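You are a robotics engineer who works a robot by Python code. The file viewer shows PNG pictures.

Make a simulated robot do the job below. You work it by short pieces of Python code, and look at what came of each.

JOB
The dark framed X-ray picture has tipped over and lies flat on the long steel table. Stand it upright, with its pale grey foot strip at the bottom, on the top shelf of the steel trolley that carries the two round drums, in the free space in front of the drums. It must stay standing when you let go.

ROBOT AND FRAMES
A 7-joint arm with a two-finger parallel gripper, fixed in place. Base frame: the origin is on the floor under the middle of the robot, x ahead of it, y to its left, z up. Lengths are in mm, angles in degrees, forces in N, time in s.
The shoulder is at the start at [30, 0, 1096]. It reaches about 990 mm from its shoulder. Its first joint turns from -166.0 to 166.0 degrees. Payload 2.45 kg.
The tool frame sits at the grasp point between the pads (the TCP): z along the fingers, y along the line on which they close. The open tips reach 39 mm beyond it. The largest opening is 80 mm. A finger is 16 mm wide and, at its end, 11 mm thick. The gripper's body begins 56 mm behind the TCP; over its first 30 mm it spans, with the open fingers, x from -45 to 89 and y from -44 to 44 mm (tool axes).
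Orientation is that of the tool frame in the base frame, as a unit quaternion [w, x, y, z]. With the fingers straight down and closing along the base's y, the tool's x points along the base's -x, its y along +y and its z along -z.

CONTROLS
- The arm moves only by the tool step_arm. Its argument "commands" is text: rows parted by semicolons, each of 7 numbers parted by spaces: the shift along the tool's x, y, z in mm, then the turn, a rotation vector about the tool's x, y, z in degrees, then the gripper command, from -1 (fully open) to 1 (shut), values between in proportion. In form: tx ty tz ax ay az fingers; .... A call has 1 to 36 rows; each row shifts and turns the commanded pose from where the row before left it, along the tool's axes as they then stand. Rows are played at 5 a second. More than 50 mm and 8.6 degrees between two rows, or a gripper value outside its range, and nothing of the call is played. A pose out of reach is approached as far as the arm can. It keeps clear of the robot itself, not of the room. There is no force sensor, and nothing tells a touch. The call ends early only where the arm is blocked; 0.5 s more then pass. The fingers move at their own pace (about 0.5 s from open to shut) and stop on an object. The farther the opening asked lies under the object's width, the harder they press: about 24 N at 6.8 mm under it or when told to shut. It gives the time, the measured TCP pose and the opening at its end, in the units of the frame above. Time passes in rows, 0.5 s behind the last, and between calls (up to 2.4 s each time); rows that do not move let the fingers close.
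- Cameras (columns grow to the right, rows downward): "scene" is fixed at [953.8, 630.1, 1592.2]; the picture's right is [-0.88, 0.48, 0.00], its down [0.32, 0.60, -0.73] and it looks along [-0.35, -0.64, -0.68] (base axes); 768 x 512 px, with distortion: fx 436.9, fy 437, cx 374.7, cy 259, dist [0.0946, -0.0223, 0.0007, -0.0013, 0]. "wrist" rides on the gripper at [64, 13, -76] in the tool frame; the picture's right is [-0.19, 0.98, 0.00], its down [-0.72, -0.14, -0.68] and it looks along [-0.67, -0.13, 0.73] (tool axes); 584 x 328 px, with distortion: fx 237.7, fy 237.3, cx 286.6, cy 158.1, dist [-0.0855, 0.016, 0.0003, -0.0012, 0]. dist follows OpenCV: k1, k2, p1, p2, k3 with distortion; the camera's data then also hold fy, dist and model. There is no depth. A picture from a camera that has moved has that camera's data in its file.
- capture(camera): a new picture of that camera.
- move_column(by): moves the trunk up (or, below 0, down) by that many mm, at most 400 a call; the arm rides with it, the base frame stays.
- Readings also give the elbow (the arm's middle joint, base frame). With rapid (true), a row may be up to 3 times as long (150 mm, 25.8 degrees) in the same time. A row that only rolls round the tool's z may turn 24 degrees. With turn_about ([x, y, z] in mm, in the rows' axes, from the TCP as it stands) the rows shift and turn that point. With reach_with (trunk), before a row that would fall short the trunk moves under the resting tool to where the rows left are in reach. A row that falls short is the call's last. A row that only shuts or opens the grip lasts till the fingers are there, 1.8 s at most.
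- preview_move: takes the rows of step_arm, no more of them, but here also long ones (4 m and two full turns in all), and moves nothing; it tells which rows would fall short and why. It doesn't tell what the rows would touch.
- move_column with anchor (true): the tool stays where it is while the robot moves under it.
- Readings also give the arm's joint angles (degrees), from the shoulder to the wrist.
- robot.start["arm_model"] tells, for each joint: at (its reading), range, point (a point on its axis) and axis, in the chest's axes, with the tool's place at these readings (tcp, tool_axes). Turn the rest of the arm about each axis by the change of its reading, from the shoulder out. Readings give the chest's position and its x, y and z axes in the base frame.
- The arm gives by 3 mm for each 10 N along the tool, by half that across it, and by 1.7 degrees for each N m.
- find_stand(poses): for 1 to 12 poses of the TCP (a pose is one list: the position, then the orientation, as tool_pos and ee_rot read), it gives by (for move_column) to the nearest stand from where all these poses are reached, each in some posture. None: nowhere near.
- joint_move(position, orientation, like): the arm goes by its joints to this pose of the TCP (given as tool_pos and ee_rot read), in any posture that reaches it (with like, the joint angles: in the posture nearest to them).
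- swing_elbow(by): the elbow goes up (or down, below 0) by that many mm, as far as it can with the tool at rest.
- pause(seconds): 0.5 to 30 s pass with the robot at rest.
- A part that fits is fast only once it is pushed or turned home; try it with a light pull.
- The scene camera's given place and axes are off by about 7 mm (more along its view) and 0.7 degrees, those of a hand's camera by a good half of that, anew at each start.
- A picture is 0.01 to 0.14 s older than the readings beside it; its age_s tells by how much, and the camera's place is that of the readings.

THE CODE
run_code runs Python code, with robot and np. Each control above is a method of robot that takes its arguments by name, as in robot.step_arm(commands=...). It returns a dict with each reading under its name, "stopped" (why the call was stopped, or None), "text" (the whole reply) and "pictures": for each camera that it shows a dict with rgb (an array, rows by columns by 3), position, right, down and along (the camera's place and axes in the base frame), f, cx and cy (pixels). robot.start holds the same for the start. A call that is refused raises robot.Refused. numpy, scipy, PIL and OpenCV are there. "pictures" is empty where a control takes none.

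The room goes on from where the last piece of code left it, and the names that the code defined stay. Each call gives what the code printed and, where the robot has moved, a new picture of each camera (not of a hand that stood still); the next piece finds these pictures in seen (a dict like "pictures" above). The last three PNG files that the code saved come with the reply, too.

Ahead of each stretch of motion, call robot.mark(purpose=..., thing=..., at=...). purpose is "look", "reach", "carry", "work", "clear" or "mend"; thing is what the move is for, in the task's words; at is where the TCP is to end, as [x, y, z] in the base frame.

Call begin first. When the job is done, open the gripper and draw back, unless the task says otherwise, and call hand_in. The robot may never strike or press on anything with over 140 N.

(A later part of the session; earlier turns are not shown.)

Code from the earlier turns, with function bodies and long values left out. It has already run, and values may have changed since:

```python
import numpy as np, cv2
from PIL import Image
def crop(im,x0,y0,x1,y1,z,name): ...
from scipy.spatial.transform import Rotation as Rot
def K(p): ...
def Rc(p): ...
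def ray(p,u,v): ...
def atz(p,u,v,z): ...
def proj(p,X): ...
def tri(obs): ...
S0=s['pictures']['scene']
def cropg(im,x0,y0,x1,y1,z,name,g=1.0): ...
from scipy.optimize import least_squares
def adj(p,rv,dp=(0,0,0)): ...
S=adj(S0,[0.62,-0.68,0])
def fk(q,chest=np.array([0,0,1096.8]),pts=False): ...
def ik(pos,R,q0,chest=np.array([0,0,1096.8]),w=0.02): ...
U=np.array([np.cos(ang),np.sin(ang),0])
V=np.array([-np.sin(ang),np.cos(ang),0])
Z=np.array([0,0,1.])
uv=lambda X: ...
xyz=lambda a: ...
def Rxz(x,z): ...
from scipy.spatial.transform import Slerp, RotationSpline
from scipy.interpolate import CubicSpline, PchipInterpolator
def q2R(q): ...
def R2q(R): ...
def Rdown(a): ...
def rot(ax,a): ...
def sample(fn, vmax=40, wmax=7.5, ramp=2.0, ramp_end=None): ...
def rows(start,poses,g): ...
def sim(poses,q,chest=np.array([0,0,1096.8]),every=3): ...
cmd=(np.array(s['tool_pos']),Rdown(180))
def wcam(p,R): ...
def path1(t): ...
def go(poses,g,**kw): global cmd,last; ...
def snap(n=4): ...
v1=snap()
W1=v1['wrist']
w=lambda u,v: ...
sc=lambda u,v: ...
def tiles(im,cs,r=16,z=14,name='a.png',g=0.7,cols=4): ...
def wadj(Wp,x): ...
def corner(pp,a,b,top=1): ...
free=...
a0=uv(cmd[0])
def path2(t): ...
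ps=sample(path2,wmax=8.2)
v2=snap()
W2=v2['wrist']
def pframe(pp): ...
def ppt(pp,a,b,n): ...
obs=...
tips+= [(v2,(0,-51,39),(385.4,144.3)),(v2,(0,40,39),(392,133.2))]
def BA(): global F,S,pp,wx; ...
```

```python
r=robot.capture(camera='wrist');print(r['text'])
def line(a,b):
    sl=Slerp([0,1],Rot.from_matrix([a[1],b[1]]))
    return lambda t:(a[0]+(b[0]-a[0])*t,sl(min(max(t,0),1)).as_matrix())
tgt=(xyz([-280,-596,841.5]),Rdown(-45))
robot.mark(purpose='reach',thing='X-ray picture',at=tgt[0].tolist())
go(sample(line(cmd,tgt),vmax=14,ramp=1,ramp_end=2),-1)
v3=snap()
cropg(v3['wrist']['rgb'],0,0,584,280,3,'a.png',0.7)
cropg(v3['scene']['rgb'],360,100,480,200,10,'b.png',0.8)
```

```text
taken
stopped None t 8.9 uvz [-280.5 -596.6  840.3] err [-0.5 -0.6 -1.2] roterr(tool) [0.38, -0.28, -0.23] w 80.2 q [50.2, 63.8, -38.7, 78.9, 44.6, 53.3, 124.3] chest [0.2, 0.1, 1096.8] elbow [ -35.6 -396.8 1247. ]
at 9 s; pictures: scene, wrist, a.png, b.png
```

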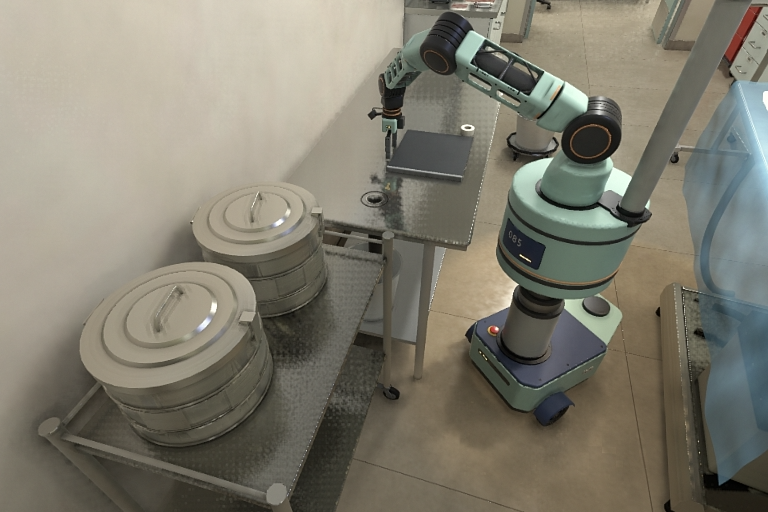

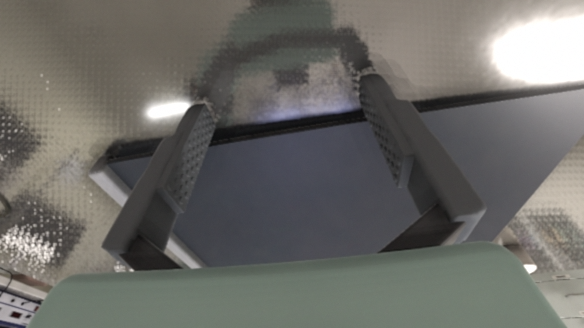

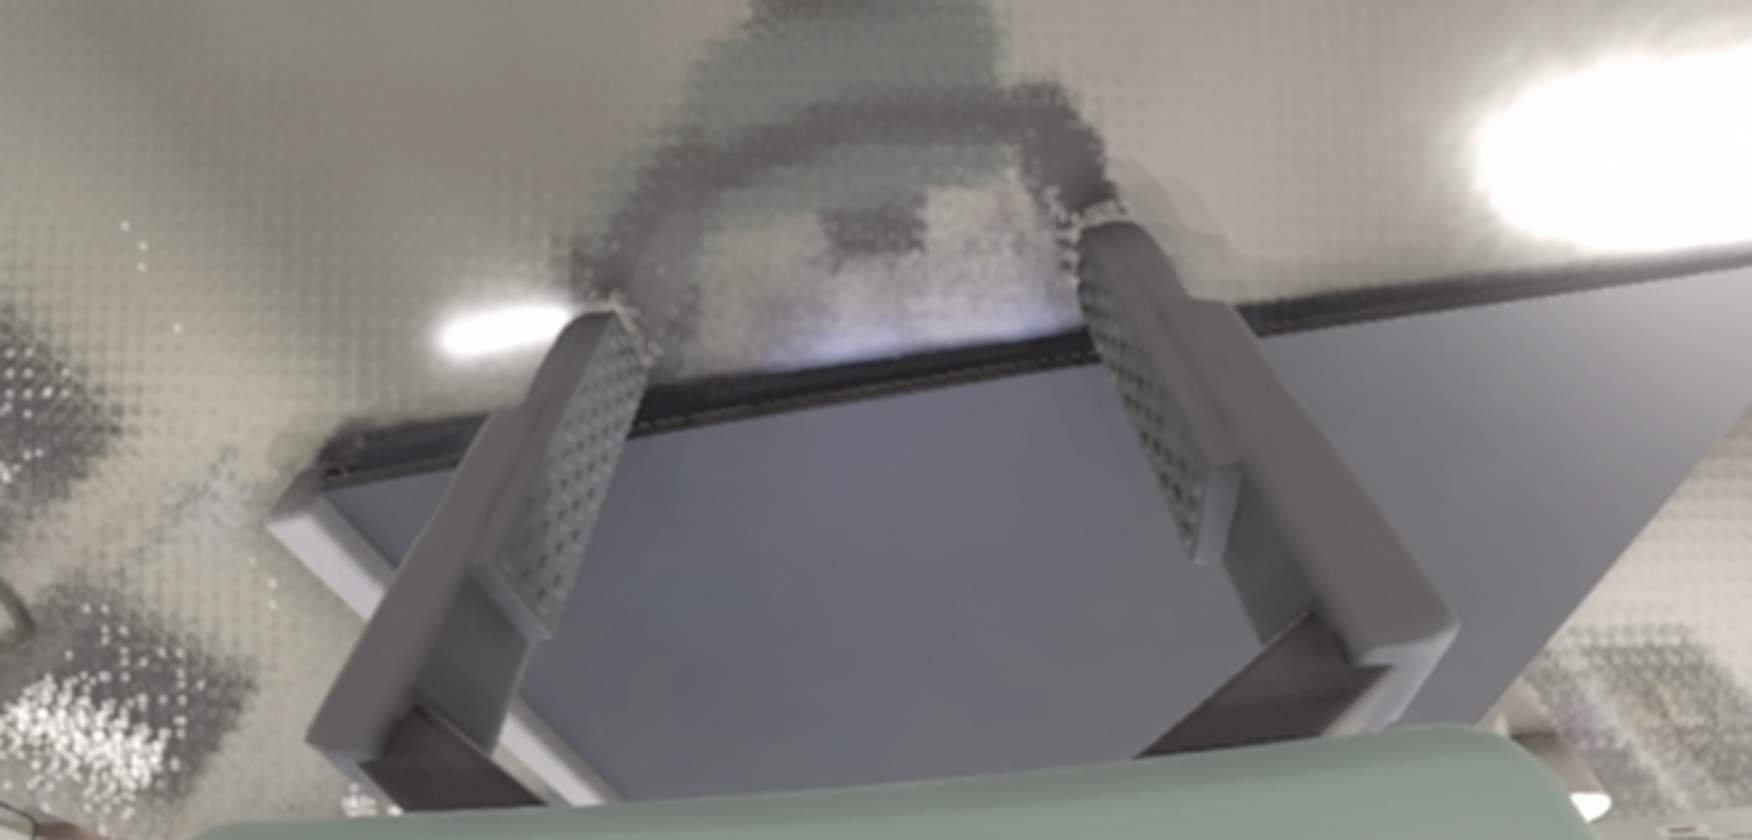

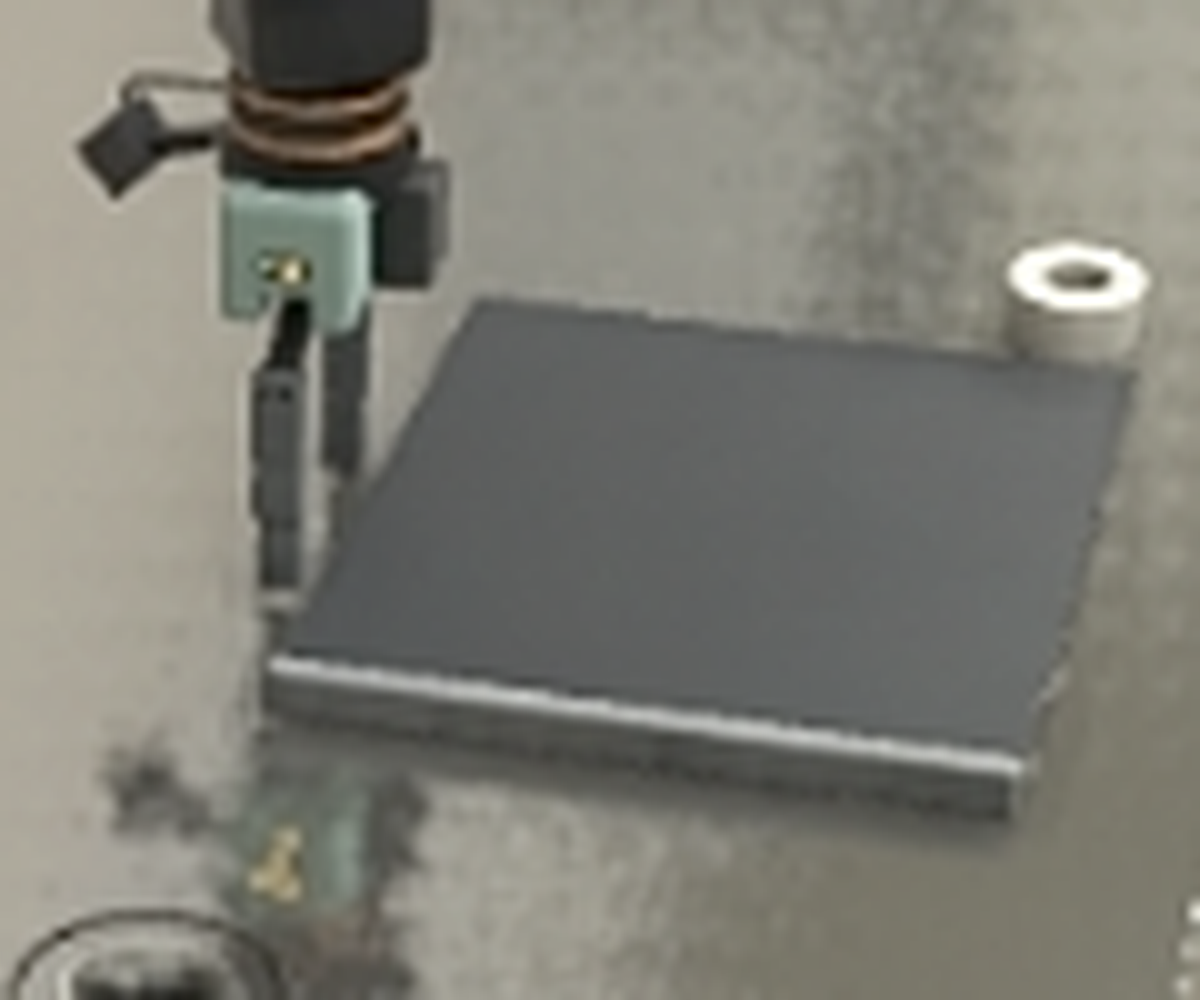

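```python
W3=v3['wrist']
tiles(W3['rgb'],[(100,165),(290,125),(570,88),(368,72),(205,106),(430,105)],cols=3,g=0.55)
for c in [('0',-1,'ft'),('h',-1,'ft'),('0',-1,'fb'),('h',-1,'pt')]:print(c,proj(wadj(W3,wx),ppt(pp,*c)))
a=ppt(pp,'h',-1,'pt');b=ppt(pp,'H',-1,'pt')
for t in (.35,.4,.45,.6,.7,.85,.9):print(t,proj(wadj(W3,wx),[a+(b-a)*t,a+(b-a)*t-4*Z]).tolist())
print(proj(wadj(W3,wx),[v3['pos']+v3['R']@np.array(c) for c in [(8,40,39),(8,-40,39),(-8,-40,39),(8,40,44),(8,-40,44)]]))
```

```text
('0', -1, 'ft') [[ 88.  173.1]]
('h', -1, 'ft') [[102.3 170.7]]
('0', -1, 'fb') [[102.2 155. ]]
('h', -1, 'pt') [[108.4 162.5]]
0.35 [[269.32928404427605, 135.40848255007717], [269.69565815692005, 131.20978105569887]]
0.4 [[295.9673732694275, 131.11948938050125], [295.7593511390394, 126.96350195909895]]
0.45 [[323.20159180897997, 126.79319737030677], [322.3920113140552, 122.6897408857606]]
0.6 [[406.69802586681647, 113.89605414427459], [404.03692143111004, 109.99533098297476]]
0.7 [[462.0941381870688, 105.62219646770498], [458.26510079577355, 101.87944515894365]]
0.85 [[543.57931168037, 93.64211222799956], [538.0046246003848, 90.176455815565]]
0.9 [[571.3431885415182, 89.4870676765146], [565.0030042249701, 86.1478701719042]]
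[[355.3  76. ]
 [204.4 102.6]
 [215.5 126.5]
 [353.1  72. ]
 [206.7  98.1]]
at 9 s; pictures: a.png
```

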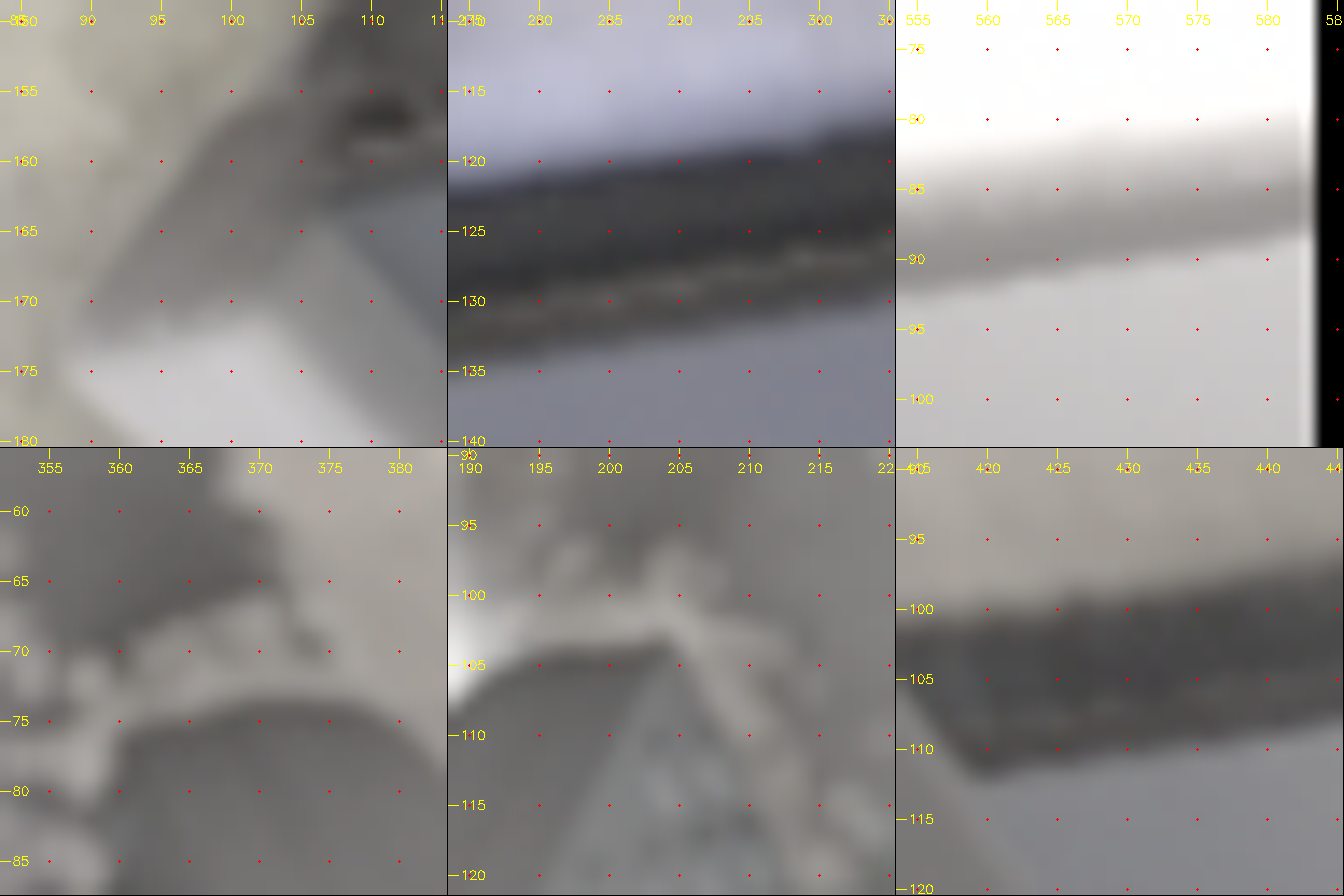

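```python
obs+=[(v3,('0',-1,'ft'),(88,174.3)),(v3,('h',-1,'ft'),(102,171)),(v3,('0',-1,'fb'),(101,156)),(v3,('h',-1,'pt'),(107,163.7))]
BA()
zt=uv(ppt(pp,'0',-1,'fb'))[2];print(zt)
print('table edge scene',[uv(atz(S,u,v,zt)) for u,v in [(469,242.5),(330+1090/7-.5,60+755/7-.5),(330+1160/7-.5,60+430/7-.5),(509,57),(325,220)]])
print('table edge wrist',[uv(atz(wadj(W1,wx),*w(u,v),zt)) for u,v in [(5,410),(110,535),(300,730),(610,1065)]])
def draw(p,lines,name,box=None,z=3,g=.8):
    im=p['rgb'];h,w_=im.shape[:2];x0,y0,x1,y1=box or (0,0,w_,h)
    a=(255*(im[y0:y1,x0:x1]/255.)**g).astype(np.uint8)
    a=np.array(Image.fromarray(a).resize(((x1-x0)*z,(y1-y0)*z),Image.BICUBIC))
    for L,col in lines:
        L=np.array(L,float);P=np.vstack([np.linspace(a_,b_,12) for a_,b_ in zip(L[:-1],L[1:])])
        Y=(P-p['position'])@Rc(p);P=P[(Y[:,2]>10)&(np.hypot(Y[:,0],Y[:,1])<1.8*Y[:,2])]
        if len(P)<2: continue
        q=(proj(p,P)-[x0,y0]+.5)*z-.5
        cv2.polylines(a,[np.round(q*16).astype(np.int32)],False,col,1,cv2.LINE_AA,4)
    Image.fromarray(a).save(name)
def Sim(v): q=dict(S);q['rgb']=v['scene']['rgb'];return q
circ=lambda c,r,z:[[c[0]+r*np.cos(t),c[1]+r*np.sin(t),z] for t in np.linspace(0,2*np.pi,37)]
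draw(Sim(v3),[(circ((0,0),170,915),(255,0,0)),(circ((0,0),170,720),(255,255,0)),([xyz([160,-256,zt]),xyz([-1000,-256,zt])],(0,255,0))],'a.png',(430,80,690,340),5)
```

```text
cams [0.47, -0.48, 0.21, -2.08, 0.59, -6.44, 0.13, 0.51, -0.22, 1.47, -0.3, 2.45]
pic [-152.6 -450.2  816.3    0.2    1.1  258.   318.1   11.3   16.9    6.8] sd [0.9 0.8 1.4 0.3 0.3 1.4 2.8 0.6 0.7 0.8]
{'roll': array([-498.9, -352.1,  825. ]), 'post2': array([ 905.3, -467. ,  835.2]), 'latch': array([ 362.7, -605.8,  988.9])}
res [ 0.9 -1.   0.4 -0.5  0.1 -0.9  0.4  1.5 -0.6  0.6 -0.1  1.   0.  -0.1
  0.9  0.5  0.6 -0.3 -0.4  0.4  0.2 -0.4  0.4 -0.1 -0.1  0.1 -0.8  0.3
 -0.5 -0.1  1.5 -0.3 -0.1 -1.   1.6  0.6  1.3  0.  -1.1  0.5 -0.7 -0.1
 -0.9  0.2  0.3  0.1 -0.5  0.7 -0.   0.7 -0.4 -0.8  0.   0.1  0.6 -0.3
  0.6 -0.2  0.6  0.6  0.4  0.3 -0.8 -0.5 -0.7  0.3 -0.7  0.2 -0.6 -0.4
  0.  -0.1  0.  -0.1 -0.2 -0.1  0.3 -0.4 -0.2 -0.2  0.1 -0.1]
799.38255681165
table edge scene [array([ 151.9, -252.1,  799.4]), array([-265.6, -254. ,  799.4]), array([-634.3, -256.5,  799.4]), array([-1391.4,  -262.6,   799.4]), array([ 166.6, -679.1,  799.4])]
table edge wrist [array([-150.2, -255.9,  799.4]), array([-206.9, -254. ,  799.4]), array([-324.8, -260.9,  799.4]), array([-703.4, -256. ,  799.4])]
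at 9 s; pictures: a.png
```

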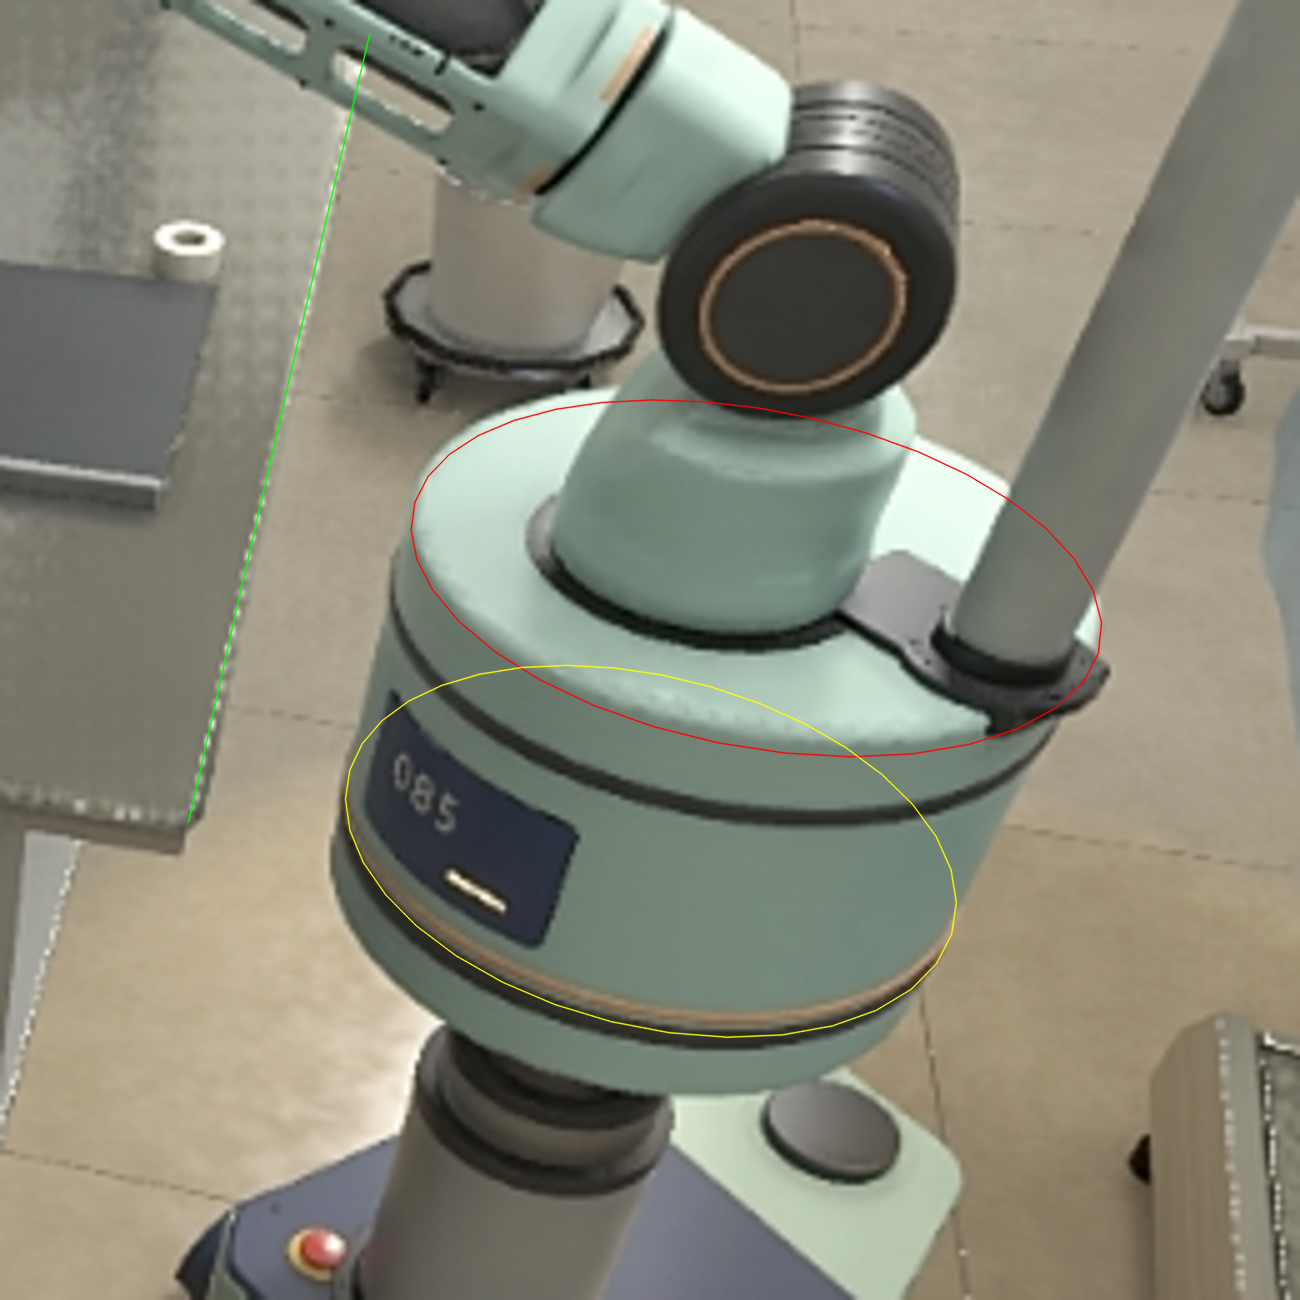

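```python
cropg(W1['rgb'],0,30,180,230,7,'a.png',0.8)
cropg(v3['scene']['rgb'],400,190,500,265,14,'b.png',0.8)
cropg(W3['rgb'],0,190,160,320,8,'c.png',0.8)
```

```text
at 9 s; pictures: a.png, b.png, c.png
```

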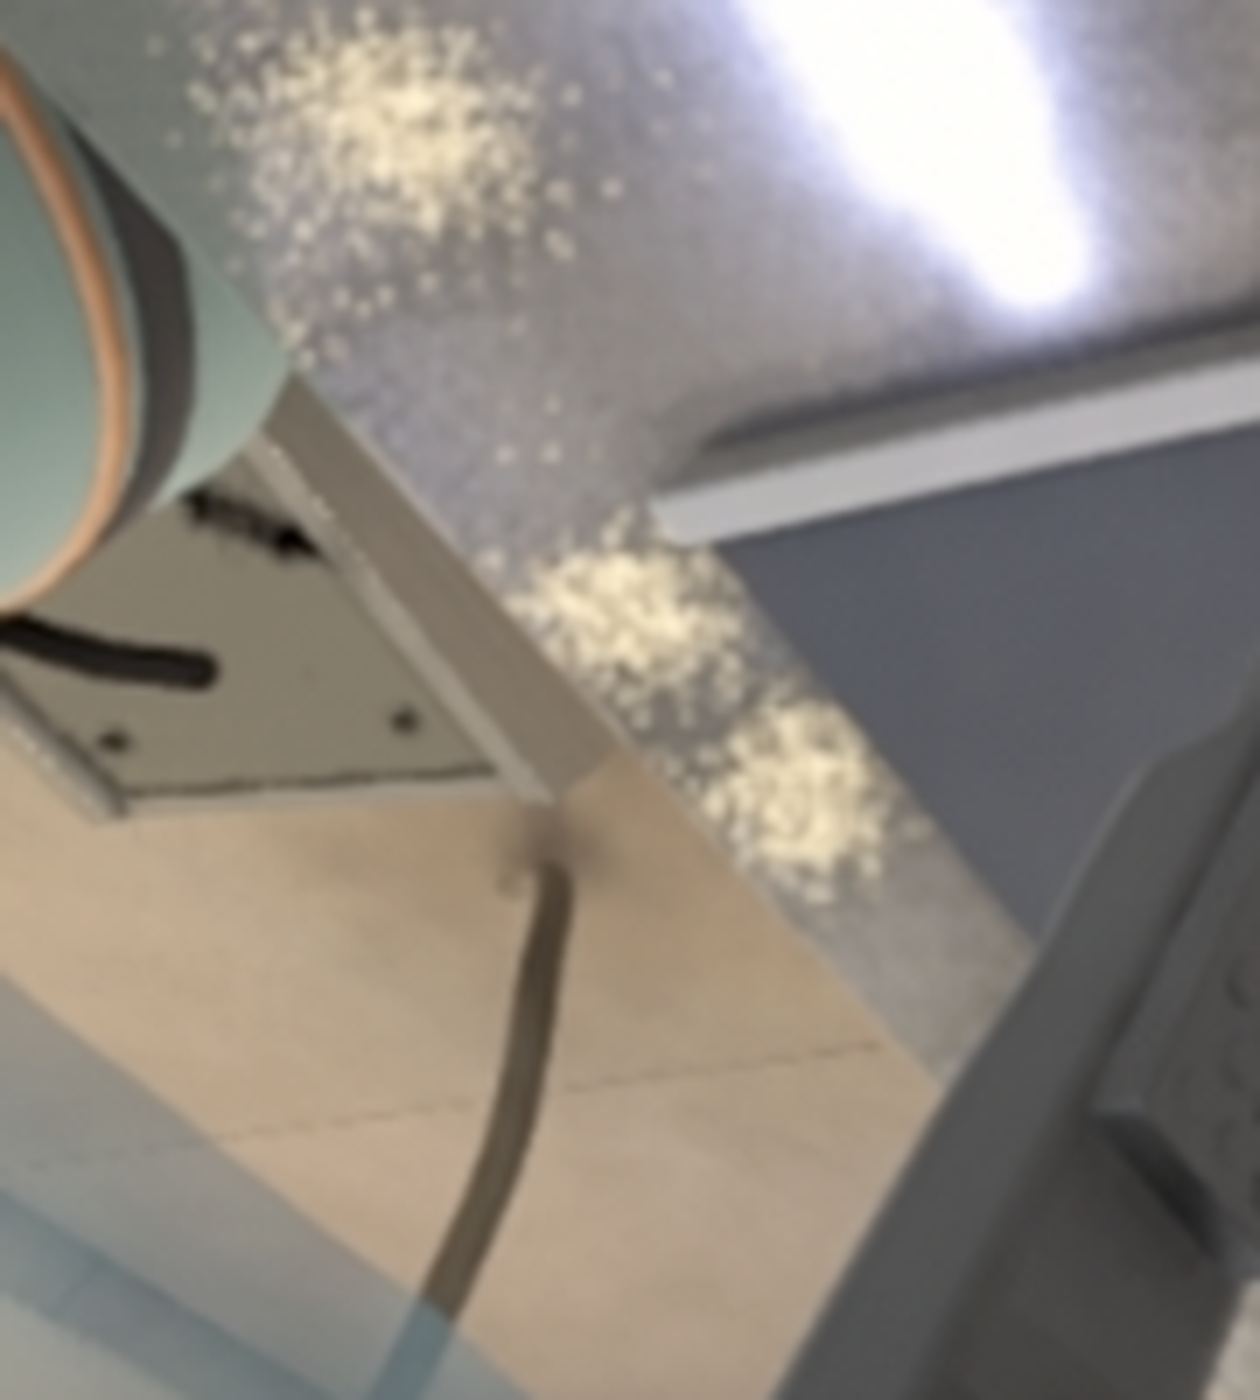

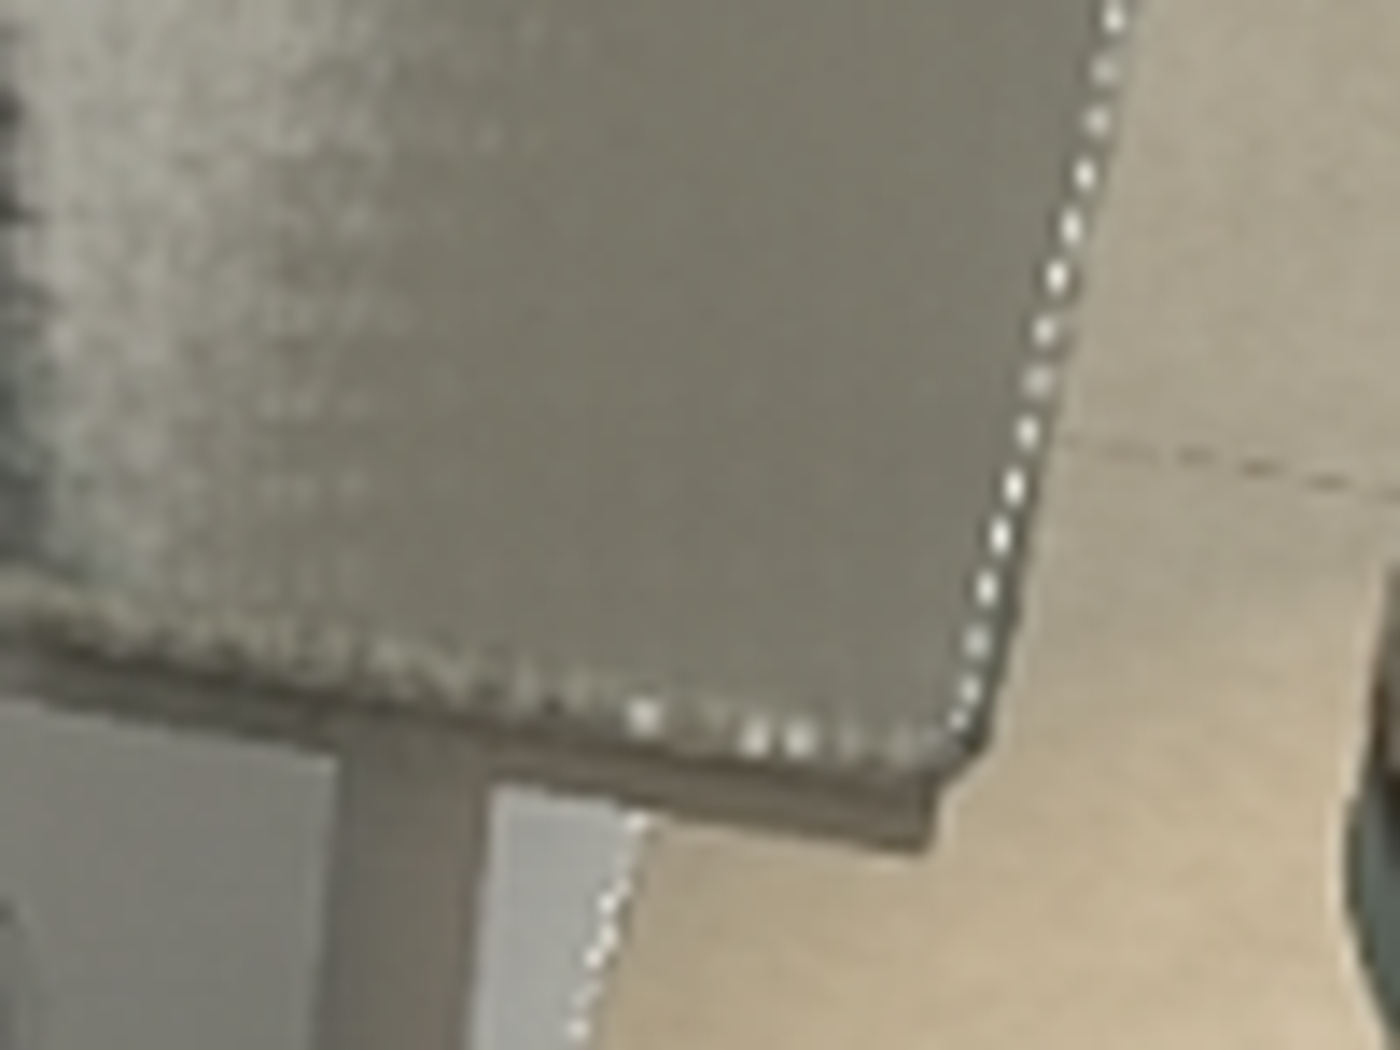

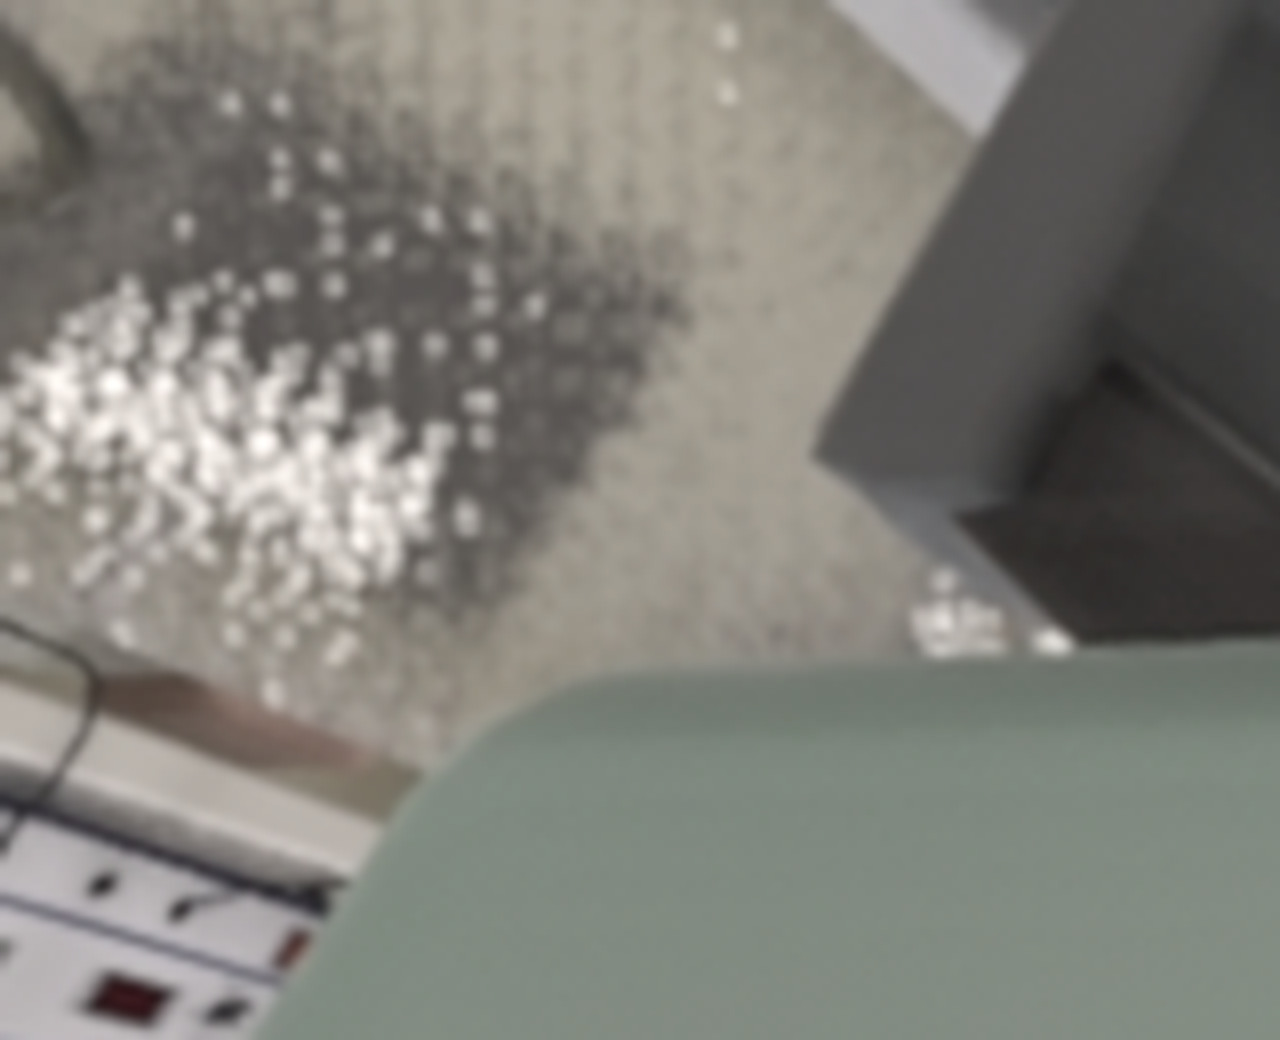

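```python
a=(xyz([-280,-591,840.0]),Rdown(-45));b=(xyz([-279,-437,840.0]),Rdown(-45))
ps=[a]+sample(line(a,b),vmax=12,ramp=3,ramp_end=2)
print(len(ps),robot.preview_move(commands=rows(cmd,ps,-1))['text'])
robot.mark(purpose='work',thing='X-ray picture',at=b[0].tolist())
go(ps,-1)
v4=snap()
def picl(pp):
    return [([ppt(pp,*c) for c in [('h',-1,'pt'),('H',-1,'pt'),('H',1,'pt'),('h',1,'pt')]],(255,0,0)),([ppt(pp,*c) for c in [('0',-1,'ft'),('0',1,'ft'),('0',1,'fb'),('0',-1,'fb'),('0',-1,'ft')]],(255,255,0))]
pp0=pp.copy();pp4=pp.copy();pp4[1]=uv(v4['pos'])[1]+8+129
draw(Sim(v4),picl(pp4),'a.png',(390,100,540,220),8)
draw(wadj(v4['wrist'],wx),picl(pp4),'b.png',(0,0,584,300),3)
```

```text
17 every row is in reach
stopped None t 12.6 uvz [-280.  -435.7  839.3] err [-1.   1.3 -0.7] roterr(tool) [-0.06, 0.15, -0.23] w 80.2 q [53.6, 50.6, -35.6, 109.6, 49.4, 36.4, 103.8] chest [0.1, 0.2, 1096.8] elbow [ -51.1 -348.  1327.9]
at 13 s; pictures: scene, wrist, a.png, b.png
```

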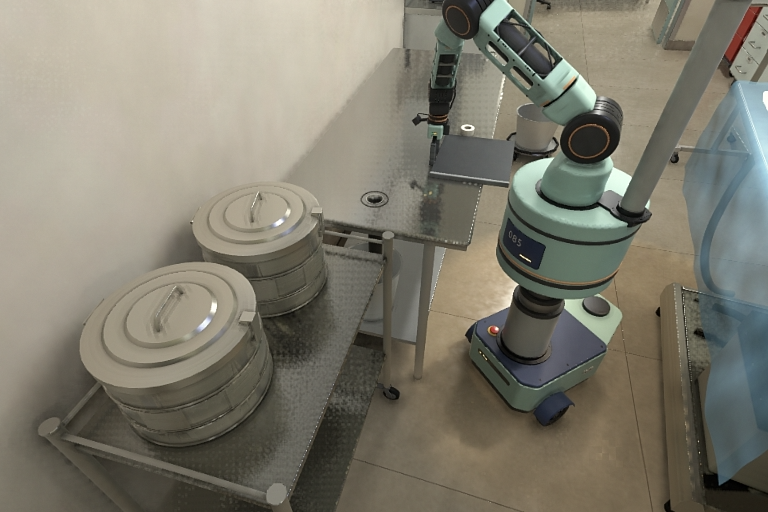

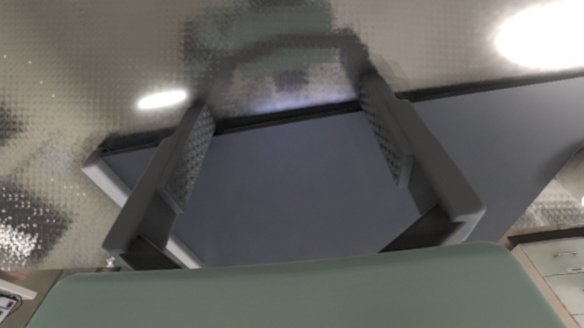

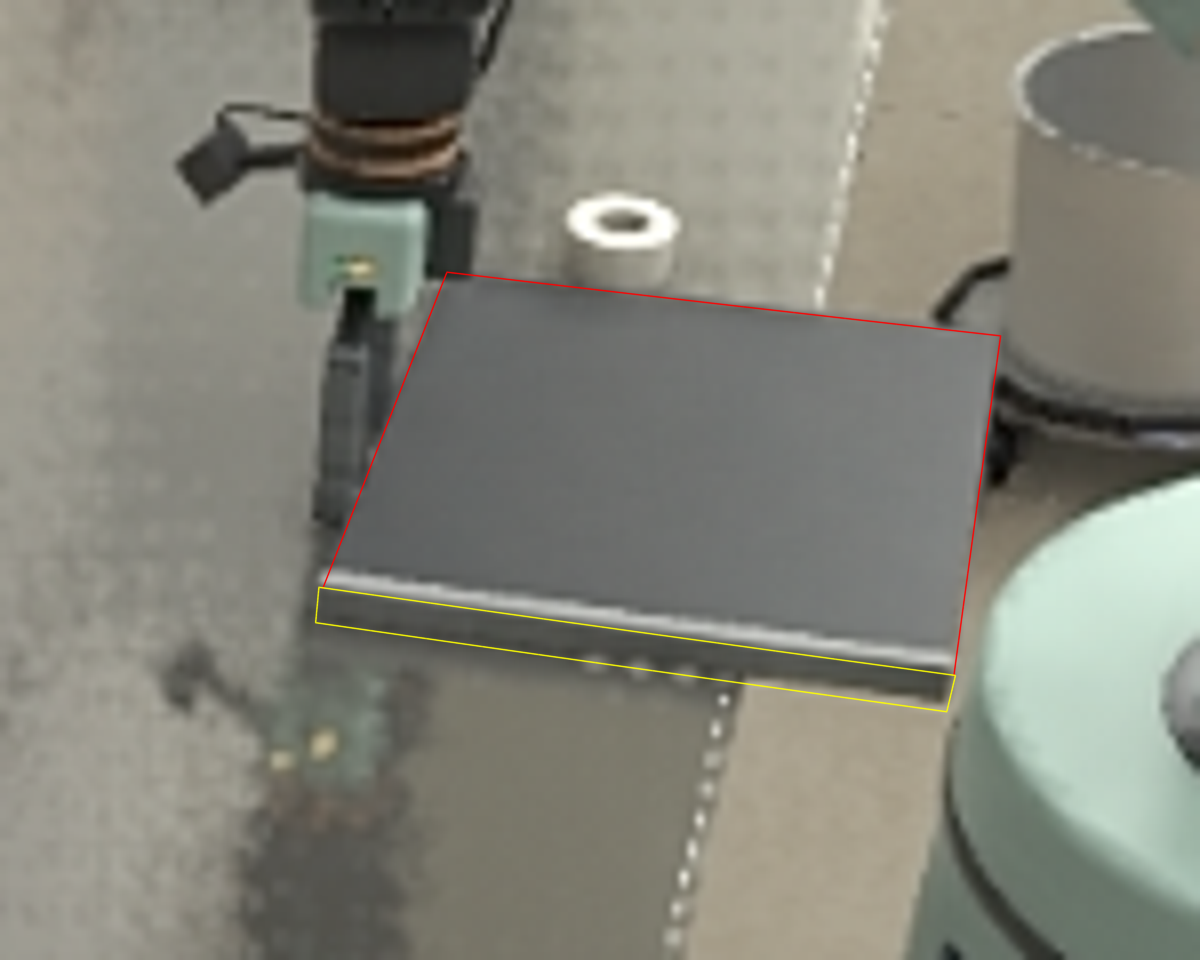

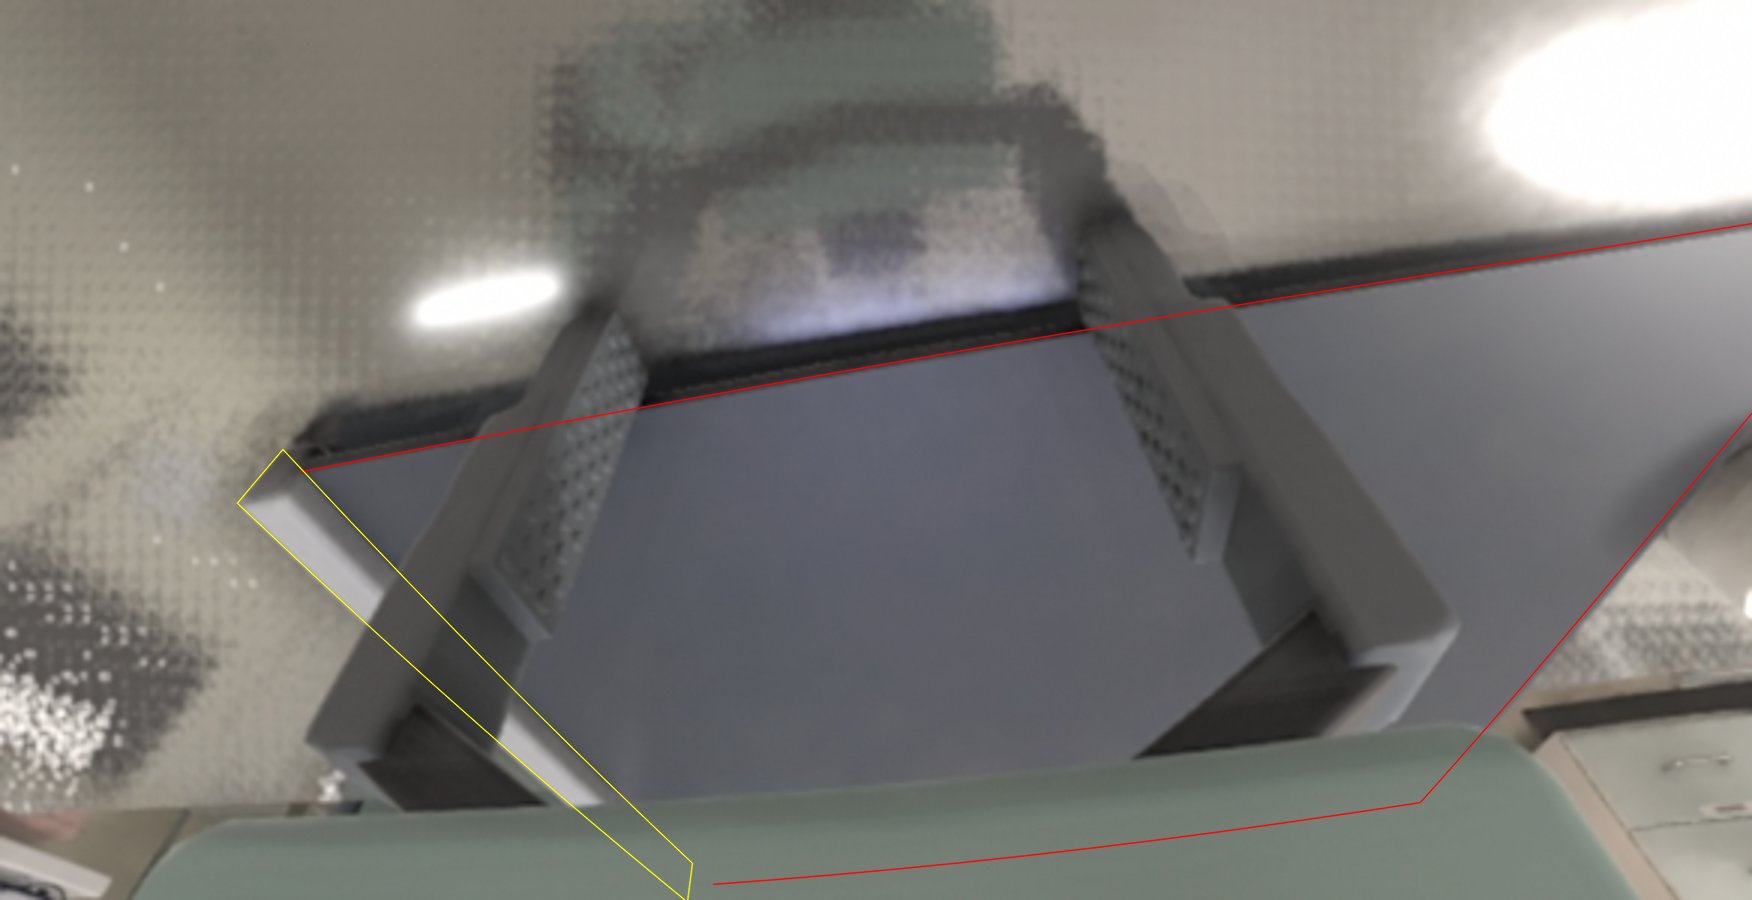

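```python
pp4=pp.copy();pp4[0]-=2.5;pp4[1]=-298.0
print('op table base',uv(atz(S,660,312,0)),uv(atz(S,668,500,0)),'drape',[uv(atz(S,u,v,z)) for u,v,z in [(738,82,900),(685,200,500),(685,200,700)]])
o4,R4=pframe(pp4)   # columns a (up the picture), b (+v), n
tilt=15
def gripR(Rp):
    a_,b_,n_=Rp.T;c,s_=np.cos(np.radians(tilt)),np.sin(np.radians(tilt))
    return Rxz(a_,-b_*c-a_*s_)
Rg=gripR(R4)
pg=o4+R4@np.array([185,129-12,-8.8])
print('grip',uv(pg),uv(Rg[:,0]),uv(Rg[:,1]),uv(Rg[:,2]))
ppre=pg-Rg[:,2]*80
st=cmd
def spl(ts,P):
    return CubicSpline(ts,P,bc_type='natural')
A=uv(st[0]);E=uv(ppre)
def bez(P):
    from math import comb
    P=np.array(P,float);n=len(P)-1
    return lambda t:sum(comb(n,i)*t**i*(1-t)**(n-i)*P[i] for i in range(n+1))
bz=bez([A,A+[0,-12,90],[-330,-250,960],E+[-10,25,80],E])
sl=Slerp([0,1],Rot.from_matrix([st[1],Rg]))
def path3(t):
    k=np.clip((t-.06)/.9,0,1)
    return xyz(bz(t)),sl(k).as_matrix()
ps=sample(path3,vmax=35,wmax=6.5)
qn=np.array(last['joint angles'])
qg=sim(ps,qn,every=2)
for p,R in ps: print([uv(p+R@np.array(c)) for c in [(0,51,45),(0,-51,45),(89,13,-70)]])
print(len(ps),robot.preview_move(commands=rows(cmd,ps+[(pg+Rg[:,2]*-40,Rg),(pg,Rg)],-1))['text'])
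```

```text
op table base [-565.8  625.2    0. ] [301.5 507.5   0. ] drape [array([-942.6,  585.5,  900. ]), array([-727.6,  547.5,  500. ]), array([-389.5,  405.8,  700. ])]
grip [-340.3 -181.8  803.9] [-1.  -0.3 -0. ] [ 0.  0. -1.] [ 0.3 -1.   0. ]
0 [-279.2 -437.4  848.4] [ 52.8  49.9 -36.5 109.5  48.6  37.3 104.8] 0.0 elbow [ -47.  -345.6 1333.8] wrist [-279.1 -437.5 1052. ]
2 [-283.6 -424.   880.2] [ 57.5  44.9 -35.5 111.5  51.3  42.1 102.5] 0.0 elbow [ -68.4 -317.7 1361.7] wrist [-303.9 -407.6 1082.1]
4 [-292.2 -392.7  901.8] [ 66.2  40.8 -33.1 114.8  57.1  48.3  96.8] 0.0 elbow [-104.2 -283.6 1382.3] wrist [-338.7 -350.3 1095.4]
6 [-303.8 -348.8  914.6] [ 75.9  39.1 -31.7 118.1  62.2  56.1  90.5] 0.0 elbow [-141.9 -252.2 1390.4] wrist [-371.7 -279.  1093.4]
8 [-316.9 -297.6  918.6] [ 86.4  40.3 -31.  120.2  65.3  65.6  84.9] 0.0 elbow [-184.9 -223.5 1384.5] wrist [-400.4 -200.3 1076.7]
10 [-330.3 -244.1  913.8] [ 97.2  44.2 -30.4 120.3  66.5  75.8  80.7] 0.0 elbow [-234.1 -193.6 1363.9] wrist [-422.9 -120.4 1046.4]
12 [-342.7 -193.2  901. ] [107.6  50.3 -29.2 118.4  66.5  85.7  78.5] 0.0 elbow [-284.4 -157.8 1329.6] wrist [-437.5  -45.7 1004.5]
14 [-353.  -149.8  881.2] [116.7  57.5 -27.5 114.9  66.7  94.5  78.4] 0.0 elbow [-327.6 -116.8 1285.2] wrist [-442.9   18.1  953.2]
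16 [-360.1 -118.3  855.5] [124.3  65.1 -25.  110.7  67.9 101.9  80.3] 0.0 elbow [-358.5  -76.  1235. ] wrist [-438.2   65.5  895.3]
18 [-362.7 -103.1  825.8] [129.9  72.6 -21.8 107.   70.7 107.8  83.8] 0.0 elbow [-376.7  -42.1 1183.2] wrist [-422.9   91.2  834.1]
20 [-361.4 -104.6  803.5] [131.2  76.5 -20.1 105.   72.5 108.8  84.7] 0.0 elbow [-382.   -33.9 1155.8] wrist [-414.9   91.9  802.5]
[array([-330.2, -437.4,  803.4]), array([-228.2, -437.4,  803.4]), array([-292.2, -526.4,  918.4])]
[array([-330.5, -433.2,  819.8]), array([-228.6, -435.4,  822.8]), array([-297.8, -520.4,  937.7])]
[array([-329.7, -423.9,  830.2]), array([-228.5, -431.5,  841. ]), array([-310.9, -505.8,  954.8])]
[array([-329.7, -410.5,  838.8]), array([-230.2, -423. ,  857.6]), array([-324.8, -486. ,  968.6])]
[array([-330.4, -393.7,  845.5]), array([-233.5, -410.5,  872.5]), array([-339.4, -461.8,  979.2])]
[array([-331.7, -374.2,  850.5]), array([-238.2, -394.7,  885.6]), array([-354.4, -433.8,  986.6])]
[array([-333.4, -352.5,  853.6]), array([-244.1, -376. ,  896.7]), array([-369.4, -402.8,  990.5])]
[array([-335.5, -329.4,  854.8]), array([-251.1, -355.2,  905.8]), array([-384.3, -369.7,  991.2])]
[array([-337.8, -305.4,  854.3]), array([-259. , -332.8,  912.9]), array([-398.7, -335. ,  988.5])]
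[array([-340.3, -281.1,  852.1]), array([-267.6, -309.4,  917.9]), array([-412.3, -299.6,  982.7])]
[array([-342.7, -257.2,  848.3]), array([-276.8, -285.6,  920.8]), array([-425. , -264.1,  973.9])]
[array([-345.1, -234.2,  842.9]), array([-286.4, -261.9,  921.6]), array([-436.6, -229.4,  962. ])]
[array([-347.3, -212.7,  836. ]), array([-296.2, -239. ,  920.3]), array([-446.7, -196. ,  947.5])]
[array([-349.2, -193.2,  827.9]), array([-306. , -217.3,  917.1]), array([-455.3, -164.7,  930.4])]
[array([-350.7, -176.3,  818.6]), array([-315.6, -197.5,  912. ]), array([-462.1, -136.1,  911.1])]
[array([-351.7, -162.4,  808.3]), array([-324.8, -180.1,  905. ]), array([-467. , -110.9,  889.8])]
[array([-352.2, -152.1,  797.1]), array([-333.4, -165.6,  896.4]), array([-469.8,  -89.8,  866.8])]
[array([-351.9, -145.9,  785.3]), array([-341.2, -154.7,  886.4]), array([-470.4,  -73.4,  842.4])]
[array([-350.8, -144.3,  773.1]), array([-348. , -147.8,  875. ]), array([-468.7,  -62.2,  817.1])]
[array([-349.4, -146.2,  760.9]), array([-351.3, -146.2,  862.8]), array([-466.2,  -58.6,  796.6])]
[array([-348.5, -148. ,  752.7]), array([-350.5, -148. ,  854.7]), array([-465.4,  -60.4,  788.5])]
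21 every row is in reach
at 13 s; pictures: scene, wrist
```

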